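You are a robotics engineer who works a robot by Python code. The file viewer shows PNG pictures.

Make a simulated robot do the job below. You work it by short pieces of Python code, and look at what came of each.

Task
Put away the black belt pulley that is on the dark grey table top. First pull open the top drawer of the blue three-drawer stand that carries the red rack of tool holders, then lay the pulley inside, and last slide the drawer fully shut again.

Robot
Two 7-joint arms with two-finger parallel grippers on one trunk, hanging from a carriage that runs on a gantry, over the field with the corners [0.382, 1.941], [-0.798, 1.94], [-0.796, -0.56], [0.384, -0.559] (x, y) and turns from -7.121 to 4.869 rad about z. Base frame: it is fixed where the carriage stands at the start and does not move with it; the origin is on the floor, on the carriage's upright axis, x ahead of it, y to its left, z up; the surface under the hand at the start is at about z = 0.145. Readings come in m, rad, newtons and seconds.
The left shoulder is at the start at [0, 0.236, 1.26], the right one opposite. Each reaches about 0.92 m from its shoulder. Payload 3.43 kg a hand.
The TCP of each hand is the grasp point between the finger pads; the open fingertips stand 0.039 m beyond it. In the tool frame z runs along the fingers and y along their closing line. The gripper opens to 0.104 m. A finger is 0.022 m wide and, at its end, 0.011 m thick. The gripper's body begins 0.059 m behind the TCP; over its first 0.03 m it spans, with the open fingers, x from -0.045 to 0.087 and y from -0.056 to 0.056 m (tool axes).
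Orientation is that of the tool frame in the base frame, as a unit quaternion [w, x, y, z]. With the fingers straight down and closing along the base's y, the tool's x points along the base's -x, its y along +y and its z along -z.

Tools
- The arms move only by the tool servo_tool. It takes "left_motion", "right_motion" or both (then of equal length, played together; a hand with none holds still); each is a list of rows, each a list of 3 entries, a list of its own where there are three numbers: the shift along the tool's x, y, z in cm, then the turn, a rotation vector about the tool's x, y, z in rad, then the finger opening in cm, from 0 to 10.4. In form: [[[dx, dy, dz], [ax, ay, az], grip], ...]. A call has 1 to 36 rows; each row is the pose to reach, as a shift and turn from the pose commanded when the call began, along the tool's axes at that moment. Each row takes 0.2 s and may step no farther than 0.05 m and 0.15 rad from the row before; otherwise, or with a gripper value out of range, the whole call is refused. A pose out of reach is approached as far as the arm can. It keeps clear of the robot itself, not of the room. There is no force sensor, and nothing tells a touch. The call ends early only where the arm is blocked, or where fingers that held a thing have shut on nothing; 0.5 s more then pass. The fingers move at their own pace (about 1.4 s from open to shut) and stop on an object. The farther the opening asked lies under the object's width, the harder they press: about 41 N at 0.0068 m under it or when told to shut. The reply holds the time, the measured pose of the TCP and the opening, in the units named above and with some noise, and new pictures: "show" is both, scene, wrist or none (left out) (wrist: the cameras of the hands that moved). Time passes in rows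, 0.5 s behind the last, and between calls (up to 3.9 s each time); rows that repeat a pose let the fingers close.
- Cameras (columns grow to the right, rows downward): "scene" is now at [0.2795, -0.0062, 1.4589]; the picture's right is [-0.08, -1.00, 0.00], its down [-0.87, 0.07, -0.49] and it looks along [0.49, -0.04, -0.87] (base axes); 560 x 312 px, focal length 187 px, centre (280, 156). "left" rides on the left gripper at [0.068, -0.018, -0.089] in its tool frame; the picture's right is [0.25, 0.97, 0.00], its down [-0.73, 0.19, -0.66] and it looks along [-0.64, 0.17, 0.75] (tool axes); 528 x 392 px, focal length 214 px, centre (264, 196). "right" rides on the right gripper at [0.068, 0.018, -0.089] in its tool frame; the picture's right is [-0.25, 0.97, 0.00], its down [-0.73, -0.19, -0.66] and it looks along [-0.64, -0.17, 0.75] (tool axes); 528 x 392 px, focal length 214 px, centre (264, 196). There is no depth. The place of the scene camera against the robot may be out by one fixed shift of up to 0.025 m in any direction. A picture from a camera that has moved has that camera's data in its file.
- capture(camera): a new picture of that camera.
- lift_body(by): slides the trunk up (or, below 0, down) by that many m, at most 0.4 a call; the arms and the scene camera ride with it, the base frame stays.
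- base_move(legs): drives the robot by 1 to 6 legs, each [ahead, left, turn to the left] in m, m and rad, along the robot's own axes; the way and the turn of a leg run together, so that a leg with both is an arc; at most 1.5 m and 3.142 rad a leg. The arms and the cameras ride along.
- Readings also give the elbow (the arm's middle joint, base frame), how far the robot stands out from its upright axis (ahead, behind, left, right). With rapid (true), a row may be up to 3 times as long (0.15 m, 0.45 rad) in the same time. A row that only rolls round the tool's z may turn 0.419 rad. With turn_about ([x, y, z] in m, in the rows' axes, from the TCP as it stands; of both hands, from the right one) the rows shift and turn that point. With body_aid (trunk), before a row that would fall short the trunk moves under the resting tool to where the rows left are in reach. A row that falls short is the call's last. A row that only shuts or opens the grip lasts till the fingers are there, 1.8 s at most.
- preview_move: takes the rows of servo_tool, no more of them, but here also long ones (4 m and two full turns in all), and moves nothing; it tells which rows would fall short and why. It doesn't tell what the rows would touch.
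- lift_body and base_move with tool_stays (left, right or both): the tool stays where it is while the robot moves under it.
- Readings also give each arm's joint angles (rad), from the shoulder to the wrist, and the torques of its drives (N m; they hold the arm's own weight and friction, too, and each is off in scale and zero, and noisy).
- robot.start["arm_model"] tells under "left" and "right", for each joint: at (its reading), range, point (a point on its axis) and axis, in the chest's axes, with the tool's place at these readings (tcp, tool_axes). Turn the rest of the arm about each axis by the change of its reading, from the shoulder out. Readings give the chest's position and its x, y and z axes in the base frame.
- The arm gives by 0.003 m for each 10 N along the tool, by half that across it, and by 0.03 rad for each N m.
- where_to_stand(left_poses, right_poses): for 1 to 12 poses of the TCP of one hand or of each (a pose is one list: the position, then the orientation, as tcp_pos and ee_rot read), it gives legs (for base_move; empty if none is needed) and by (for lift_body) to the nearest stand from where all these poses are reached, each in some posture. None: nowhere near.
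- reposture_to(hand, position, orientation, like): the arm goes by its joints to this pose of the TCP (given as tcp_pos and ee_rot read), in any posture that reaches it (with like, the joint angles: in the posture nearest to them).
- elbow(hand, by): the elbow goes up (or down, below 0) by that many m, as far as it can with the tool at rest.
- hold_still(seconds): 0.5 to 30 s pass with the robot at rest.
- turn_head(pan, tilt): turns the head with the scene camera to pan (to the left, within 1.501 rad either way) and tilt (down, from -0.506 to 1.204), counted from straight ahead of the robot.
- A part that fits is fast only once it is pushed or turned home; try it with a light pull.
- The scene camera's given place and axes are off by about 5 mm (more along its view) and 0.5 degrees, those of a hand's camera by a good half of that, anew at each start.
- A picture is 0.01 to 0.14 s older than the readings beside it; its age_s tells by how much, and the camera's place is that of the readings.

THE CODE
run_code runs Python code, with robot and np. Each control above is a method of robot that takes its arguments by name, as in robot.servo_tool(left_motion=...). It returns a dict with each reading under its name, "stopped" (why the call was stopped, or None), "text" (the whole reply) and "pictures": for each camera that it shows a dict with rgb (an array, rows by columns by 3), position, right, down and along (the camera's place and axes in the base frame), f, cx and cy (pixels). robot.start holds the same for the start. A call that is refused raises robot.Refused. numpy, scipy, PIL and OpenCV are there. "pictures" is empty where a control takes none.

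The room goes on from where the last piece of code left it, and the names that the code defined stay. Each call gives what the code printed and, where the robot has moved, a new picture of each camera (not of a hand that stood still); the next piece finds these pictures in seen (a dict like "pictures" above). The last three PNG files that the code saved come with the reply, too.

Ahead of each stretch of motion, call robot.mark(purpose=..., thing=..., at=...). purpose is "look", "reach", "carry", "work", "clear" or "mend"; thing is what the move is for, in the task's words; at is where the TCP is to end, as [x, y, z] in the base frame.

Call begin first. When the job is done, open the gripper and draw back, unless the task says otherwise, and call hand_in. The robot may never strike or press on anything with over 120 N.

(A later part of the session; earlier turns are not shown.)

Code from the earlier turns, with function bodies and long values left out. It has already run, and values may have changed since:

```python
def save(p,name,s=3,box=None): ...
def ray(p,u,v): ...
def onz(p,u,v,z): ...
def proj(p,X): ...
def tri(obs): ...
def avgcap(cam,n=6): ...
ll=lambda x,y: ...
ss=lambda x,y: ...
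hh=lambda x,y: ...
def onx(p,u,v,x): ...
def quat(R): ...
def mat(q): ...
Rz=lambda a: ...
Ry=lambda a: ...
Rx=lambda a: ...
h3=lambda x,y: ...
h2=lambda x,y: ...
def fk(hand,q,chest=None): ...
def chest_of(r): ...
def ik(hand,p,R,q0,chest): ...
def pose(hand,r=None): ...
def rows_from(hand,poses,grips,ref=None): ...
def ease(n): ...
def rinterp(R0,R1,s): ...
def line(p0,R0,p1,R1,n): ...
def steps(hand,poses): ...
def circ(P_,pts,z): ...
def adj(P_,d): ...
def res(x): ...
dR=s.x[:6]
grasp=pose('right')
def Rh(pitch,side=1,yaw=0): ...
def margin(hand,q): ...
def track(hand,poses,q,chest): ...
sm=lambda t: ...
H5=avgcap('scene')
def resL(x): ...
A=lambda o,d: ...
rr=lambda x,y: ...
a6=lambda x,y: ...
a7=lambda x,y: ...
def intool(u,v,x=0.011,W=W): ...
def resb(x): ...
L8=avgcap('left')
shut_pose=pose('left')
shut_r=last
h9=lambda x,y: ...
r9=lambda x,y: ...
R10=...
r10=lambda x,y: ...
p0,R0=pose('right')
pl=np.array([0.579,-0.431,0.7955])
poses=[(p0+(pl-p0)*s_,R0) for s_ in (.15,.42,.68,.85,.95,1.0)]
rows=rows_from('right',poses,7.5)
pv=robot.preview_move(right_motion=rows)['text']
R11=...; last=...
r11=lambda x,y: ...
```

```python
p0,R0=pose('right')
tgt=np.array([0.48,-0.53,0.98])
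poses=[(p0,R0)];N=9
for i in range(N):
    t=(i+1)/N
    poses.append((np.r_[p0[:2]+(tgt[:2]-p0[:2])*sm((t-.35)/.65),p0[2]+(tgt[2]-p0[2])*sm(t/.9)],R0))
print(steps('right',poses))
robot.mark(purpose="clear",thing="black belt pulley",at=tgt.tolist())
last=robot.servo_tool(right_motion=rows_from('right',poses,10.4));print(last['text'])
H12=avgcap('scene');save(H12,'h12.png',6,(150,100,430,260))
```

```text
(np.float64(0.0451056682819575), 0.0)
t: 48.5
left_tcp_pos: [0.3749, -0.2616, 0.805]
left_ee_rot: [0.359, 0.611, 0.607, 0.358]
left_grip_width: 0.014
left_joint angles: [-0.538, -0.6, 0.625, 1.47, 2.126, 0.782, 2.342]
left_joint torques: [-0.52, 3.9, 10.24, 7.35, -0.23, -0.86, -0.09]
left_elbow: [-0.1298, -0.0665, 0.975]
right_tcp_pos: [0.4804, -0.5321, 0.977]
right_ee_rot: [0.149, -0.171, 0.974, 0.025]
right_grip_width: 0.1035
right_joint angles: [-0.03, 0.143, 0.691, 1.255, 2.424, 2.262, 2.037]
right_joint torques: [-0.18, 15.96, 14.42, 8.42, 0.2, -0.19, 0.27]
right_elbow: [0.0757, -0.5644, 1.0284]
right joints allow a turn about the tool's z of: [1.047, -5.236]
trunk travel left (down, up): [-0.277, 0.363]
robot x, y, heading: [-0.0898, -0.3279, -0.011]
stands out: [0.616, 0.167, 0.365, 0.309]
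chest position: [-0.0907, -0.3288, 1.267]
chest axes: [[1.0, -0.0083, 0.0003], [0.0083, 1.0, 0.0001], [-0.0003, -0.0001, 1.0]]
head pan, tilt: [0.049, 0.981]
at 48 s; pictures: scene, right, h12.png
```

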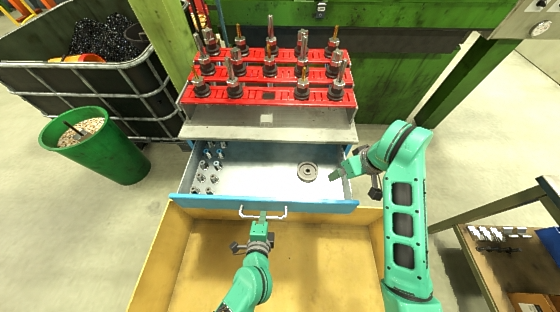

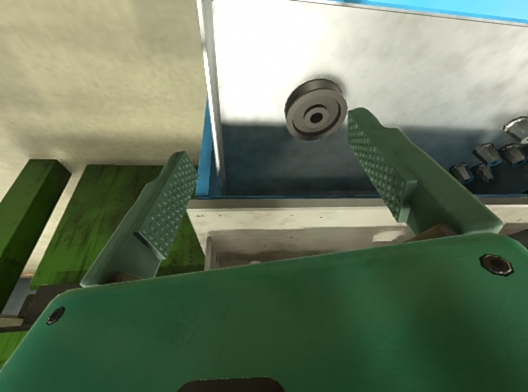

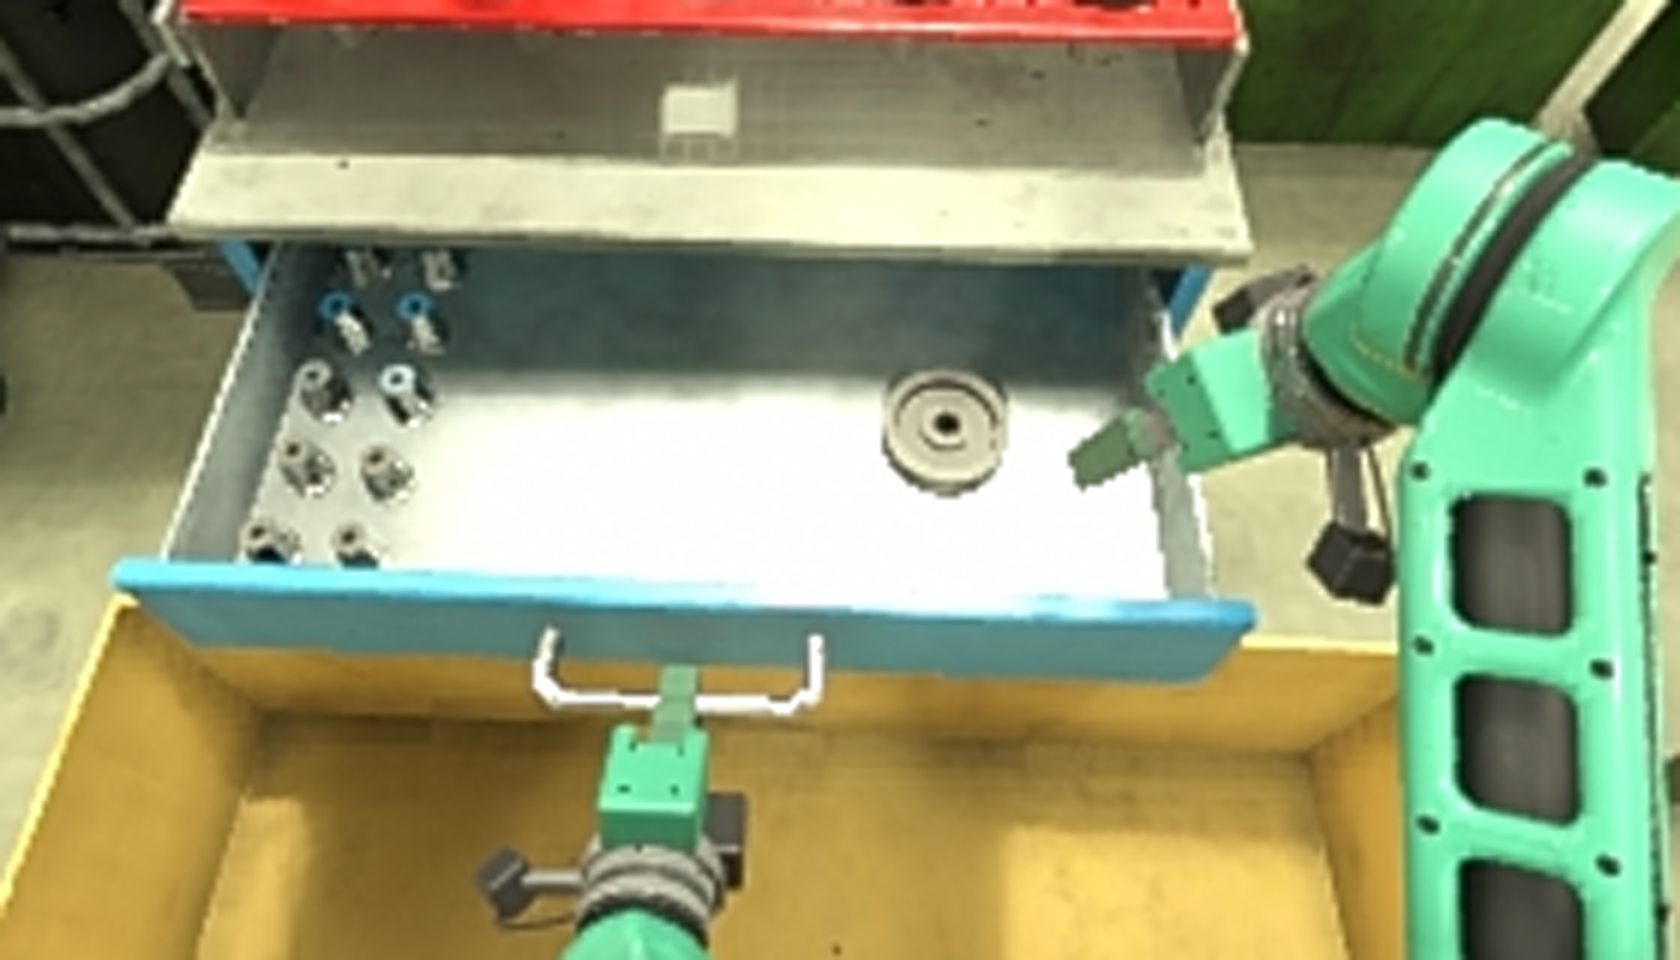

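```python
p0,R0=pose('left')
tgt=shut_pose[0]+[0.004,0,0]
N=16
poses=[(p0+(tgt-p0)*sm((i+1)/N),R0) for i in range(N)]
robot.mark(purpose="work",thing="top drawer",at=tgt.tolist())
last=robot.servo_tool(left_motion=rows_from('left',poses,0))
print(last['text']);print(tgt,shut_pose[0],shut_r['left_joint torques'])
L13=avgcap('left');R13=avgcap('right')
save(np.hstack([L8['rgb'],L13['rgb']]),'cmp.png',1.7);save(R13,'r13.png',3)
```

```text
t: 52.0
left_tcp_pos: [0.6129, -0.2611, 0.8045]
left_ee_rot: [0.359, 0.612, 0.608, 0.355]
left_grip_width: 0.014
left_joint angles: [-0.304, 0.302, 0.354, 0.749, 2.36, 0.517, 2.194]
left_joint torques: [2.77, 17.16, 14.07, 7.95, -0.48, -0.68, -0.11]
left_elbow: [0.0813, -0.1475, 1.0075]
right_tcp_pos: [0.4789, -0.5309, 0.9768]
right_ee_rot: [0.149, -0.171, 0.974, 0.025]
right_grip_width: 0.1035
right_joint angles: [-0.03, 0.11, 0.764, 1.203, 2.44, 2.239, 2.051]
right_joint torques: [-0.05, 15.81, 14.55, 7.87, 0.09, -0.13, 0.18]
right_elbow: [0.0728, -0.5626, 1.0302]
left joints allow a turn about the tool's z of: [5.585, -0.873]
trunk travel left (down, up): [-0.277, 0.363]
robot x, y, heading: [-0.09, -0.3279, -0.011]
stands out: [0.732, 0.094, 0.324, 0.309]
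chest position: [-0.0917, -0.3289, 1.268]
chest axes: [[1.0, -0.0083, -0.0009], [0.0083, 1.0, -0.0003], [0.0009, 0.0003, 1.0]]
head pan, tilt: [0.049, 0.981]
[ 0.6171 -0.2606  0.8044] [ 0.6131 -0.2606  0.8044] [-0.69, 18.1, 15.76, 8.93, -0.66, -0.89, 0.13]
at 52 s; pictures: scene, left, cmp.png, r13.png
```

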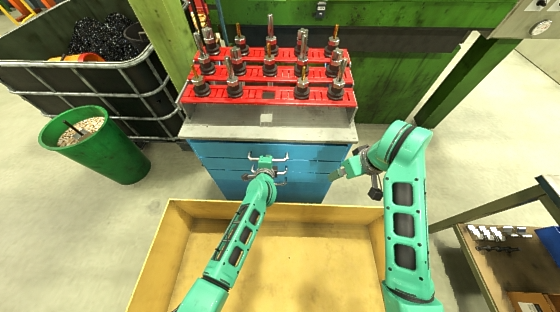

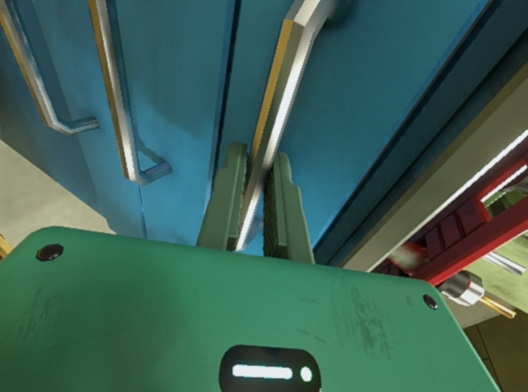

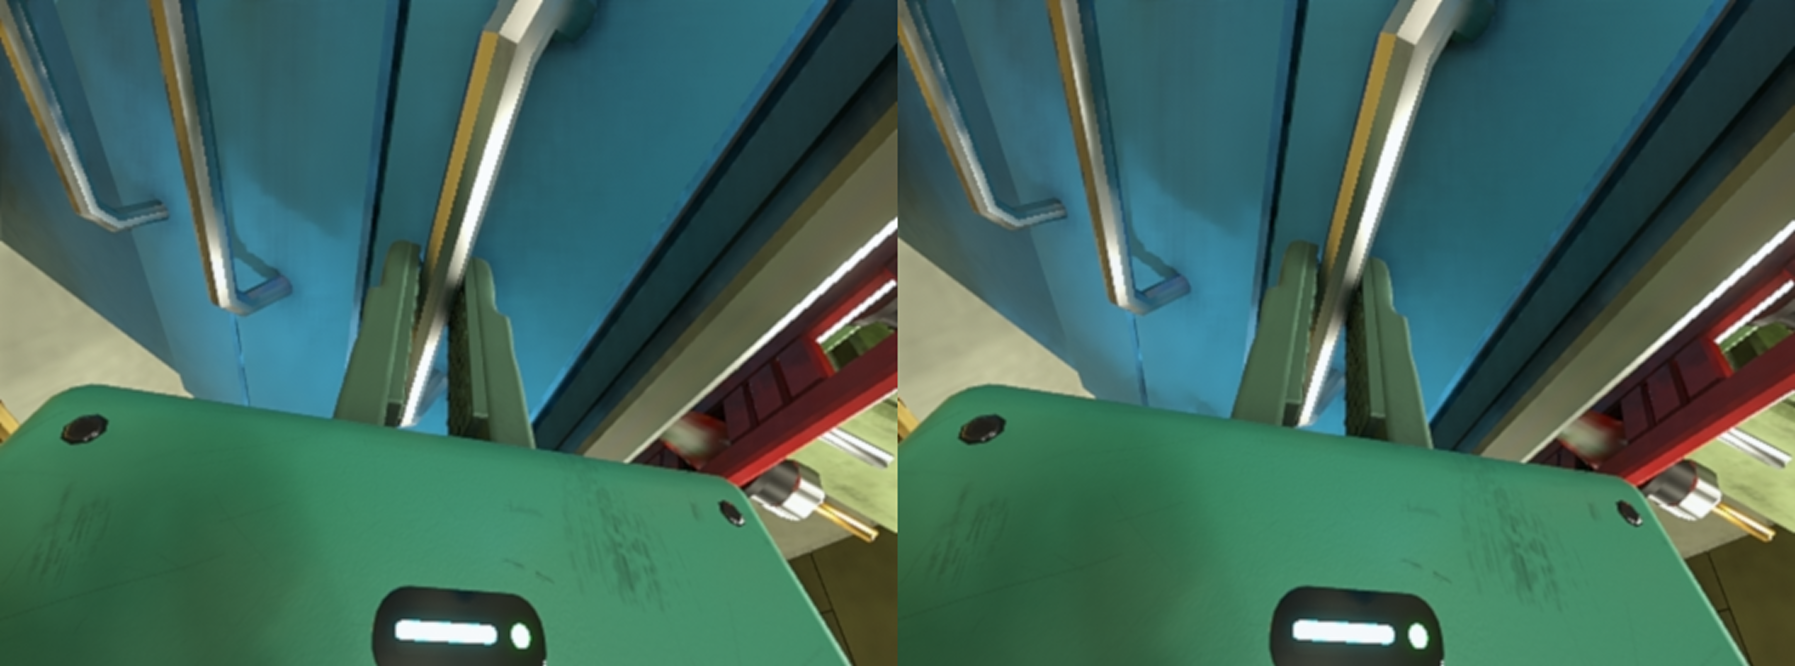

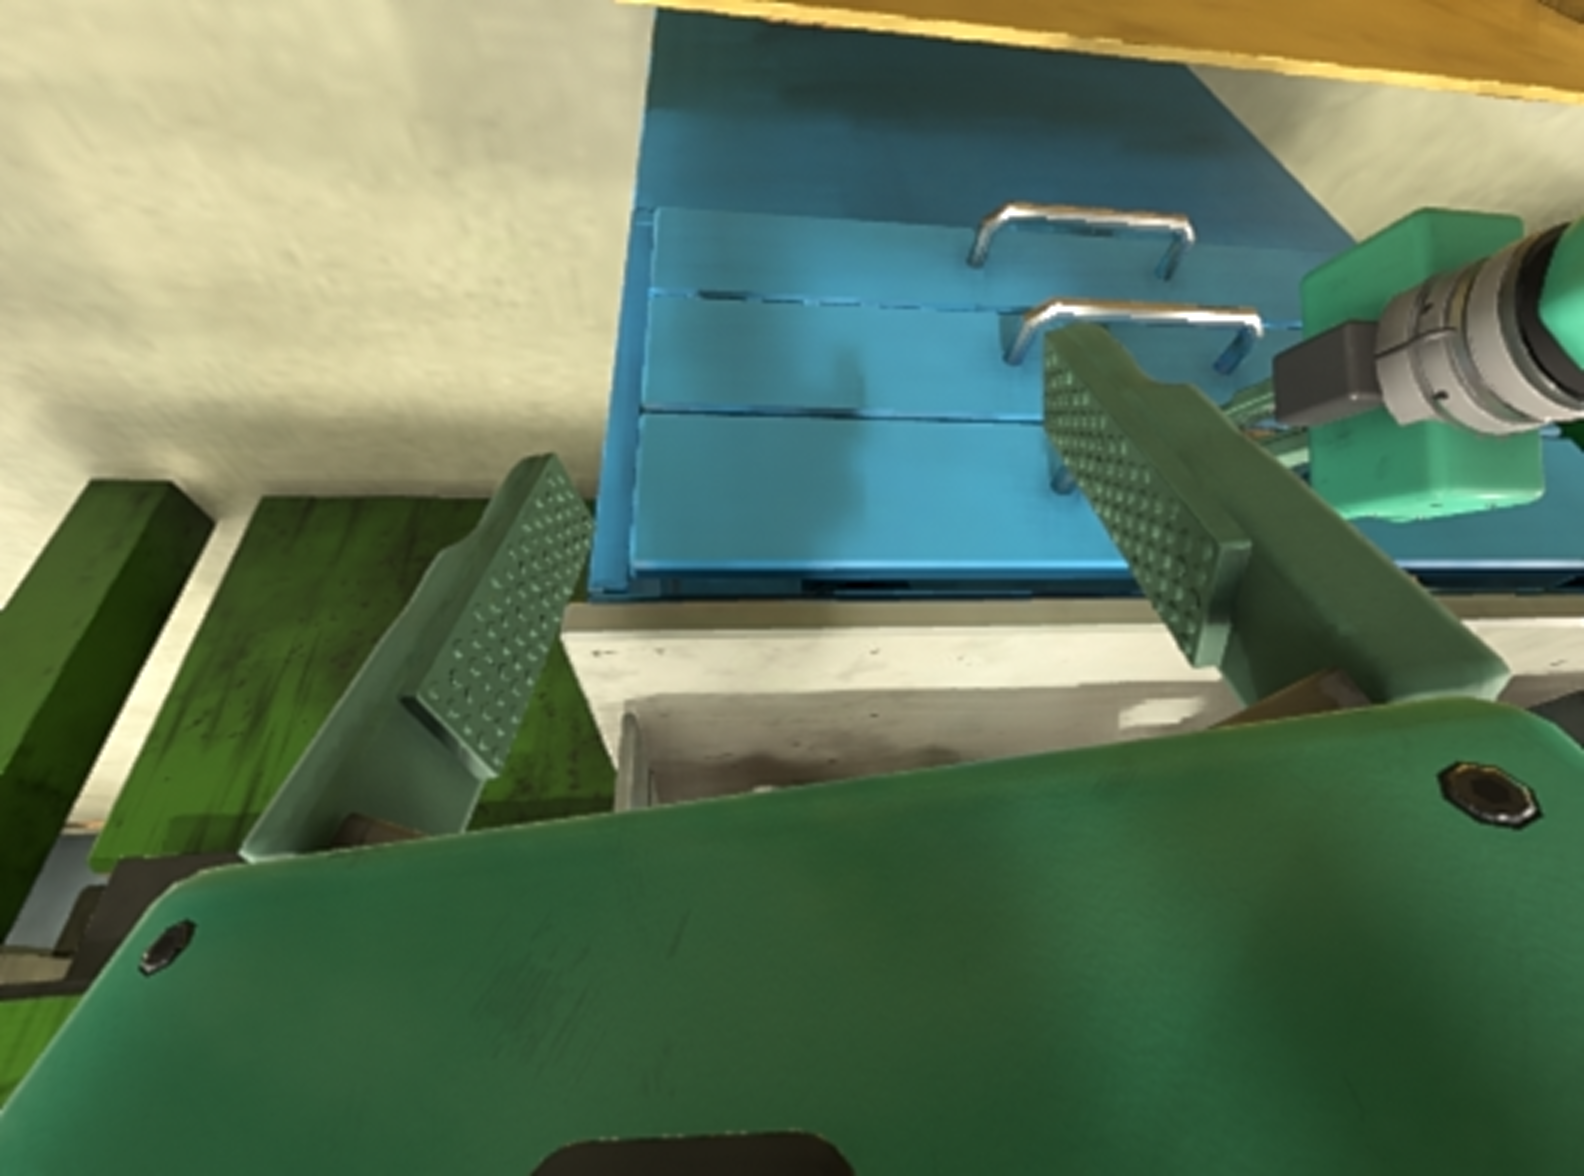

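```python
p0,R0=pose('left')
robot.mark(purpose="clear",thing="top drawer's handle",at=(p0-R0[:,2]*.15).tolist())
rows=[[[0,0,-d],[0,0,0],gp] for d,gp in [(0,3),(1.2,3),(3.5,3),(6.5,6),(10,6),(13,6),(15,6)]]
last=robot.servo_tool(left_motion=rows);print(last['text'])
H14=avgcap('scene');R14=avgcap('right')
save(np.hstack([H5['rgb'][0:215,150:390],H14['rgb'][0:215,150:390]]),'cmp.png',3.6)
save(np.hstack([R13['rgb'][50:240,170:400],R14['rgb'][50:240,170:400]]),'cmp2.png',3.6)
```

```text
t: 55.1
left_tcp_pos: [0.4845, -0.2599, 0.8756]
left_ee_rot: [0.358, 0.612, 0.606, 0.362]
left_grip_width: 0.0596
left_joint angles: [-0.398, -0.312, 0.67, 1.321, 2.375, 0.843, 1.97]
left_joint torques: [0.78, 10.84, 14.15, 9.9, -0.62, -1.12, 0.12]
left_elbow: [-0.0526, -0.1105, 0.9781]
right_tcp_pos: [0.4805, -0.5315, 0.9775]
right_ee_rot: [0.149, -0.171, 0.974, 0.026]
right_grip_width: 0.1035
right_joint angles: [-0.03, 0.11, 0.764, 1.201, 2.44, 2.239, 2.051]
right_joint torques: [-0.02, 15.79, 15.16, 7.92, 0.08, -0.06, 0.15]
right_elbow: [0.0728, -0.5626, 1.0302]
left joints allow a turn about the tool's z of: [5.236, -1.047]
trunk travel left (down, up): [-0.277, 0.363]
robot x, y, heading: [-0.0898, -0.3279, -0.011]
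stands out: [0.623, 0.128, 0.329, 0.309]
chest position: [-0.0907, -0.3293, 1.2669]
chest axes: [[1.0, -0.0083, -0.0001], [0.0083, 1.0, 0.0], [0.0001, 0.0, 1.0]]
head pan, tilt: [0.049, 0.981]
at 55 s; pictures: scene, left, cmp.png, cmp2.png
```

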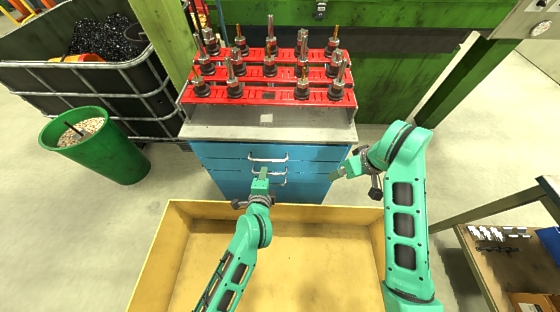

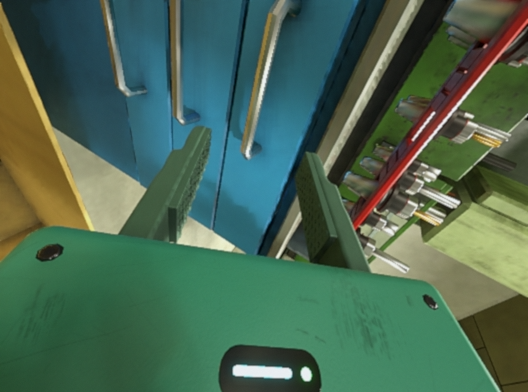

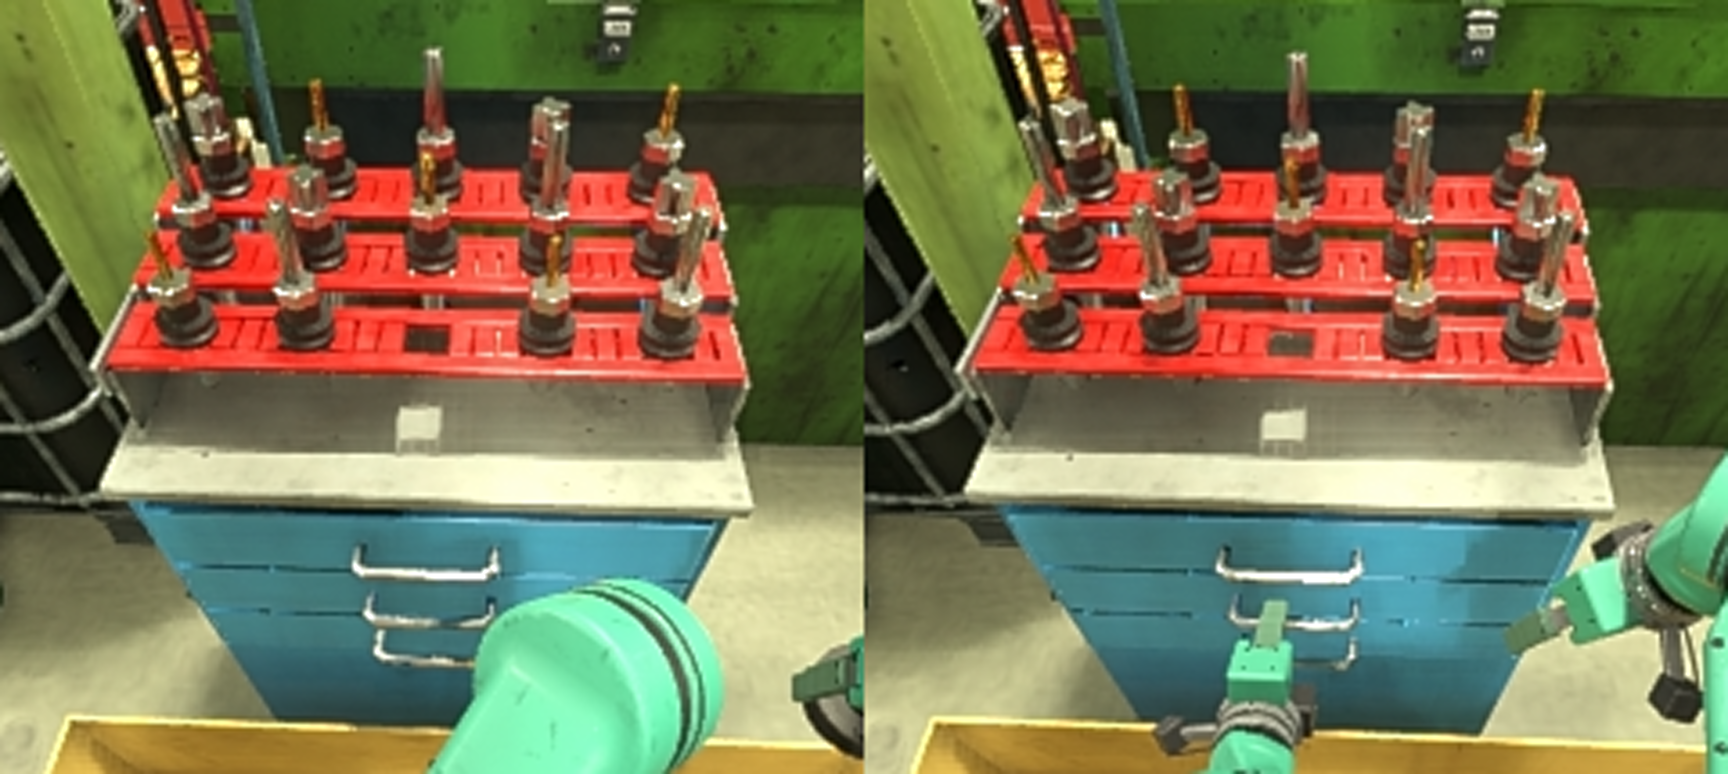

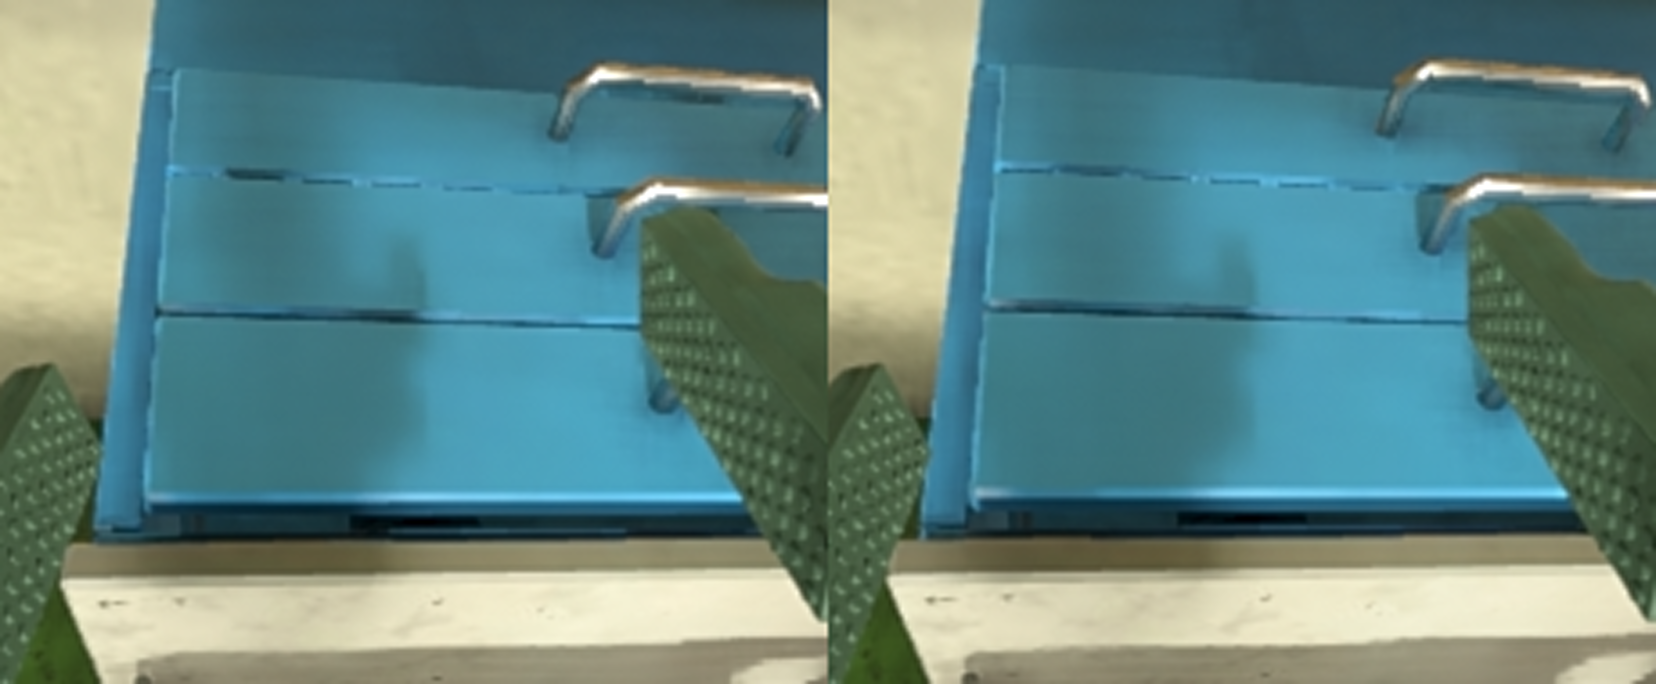

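Request:
hand_in()

```text
Handed in.
```

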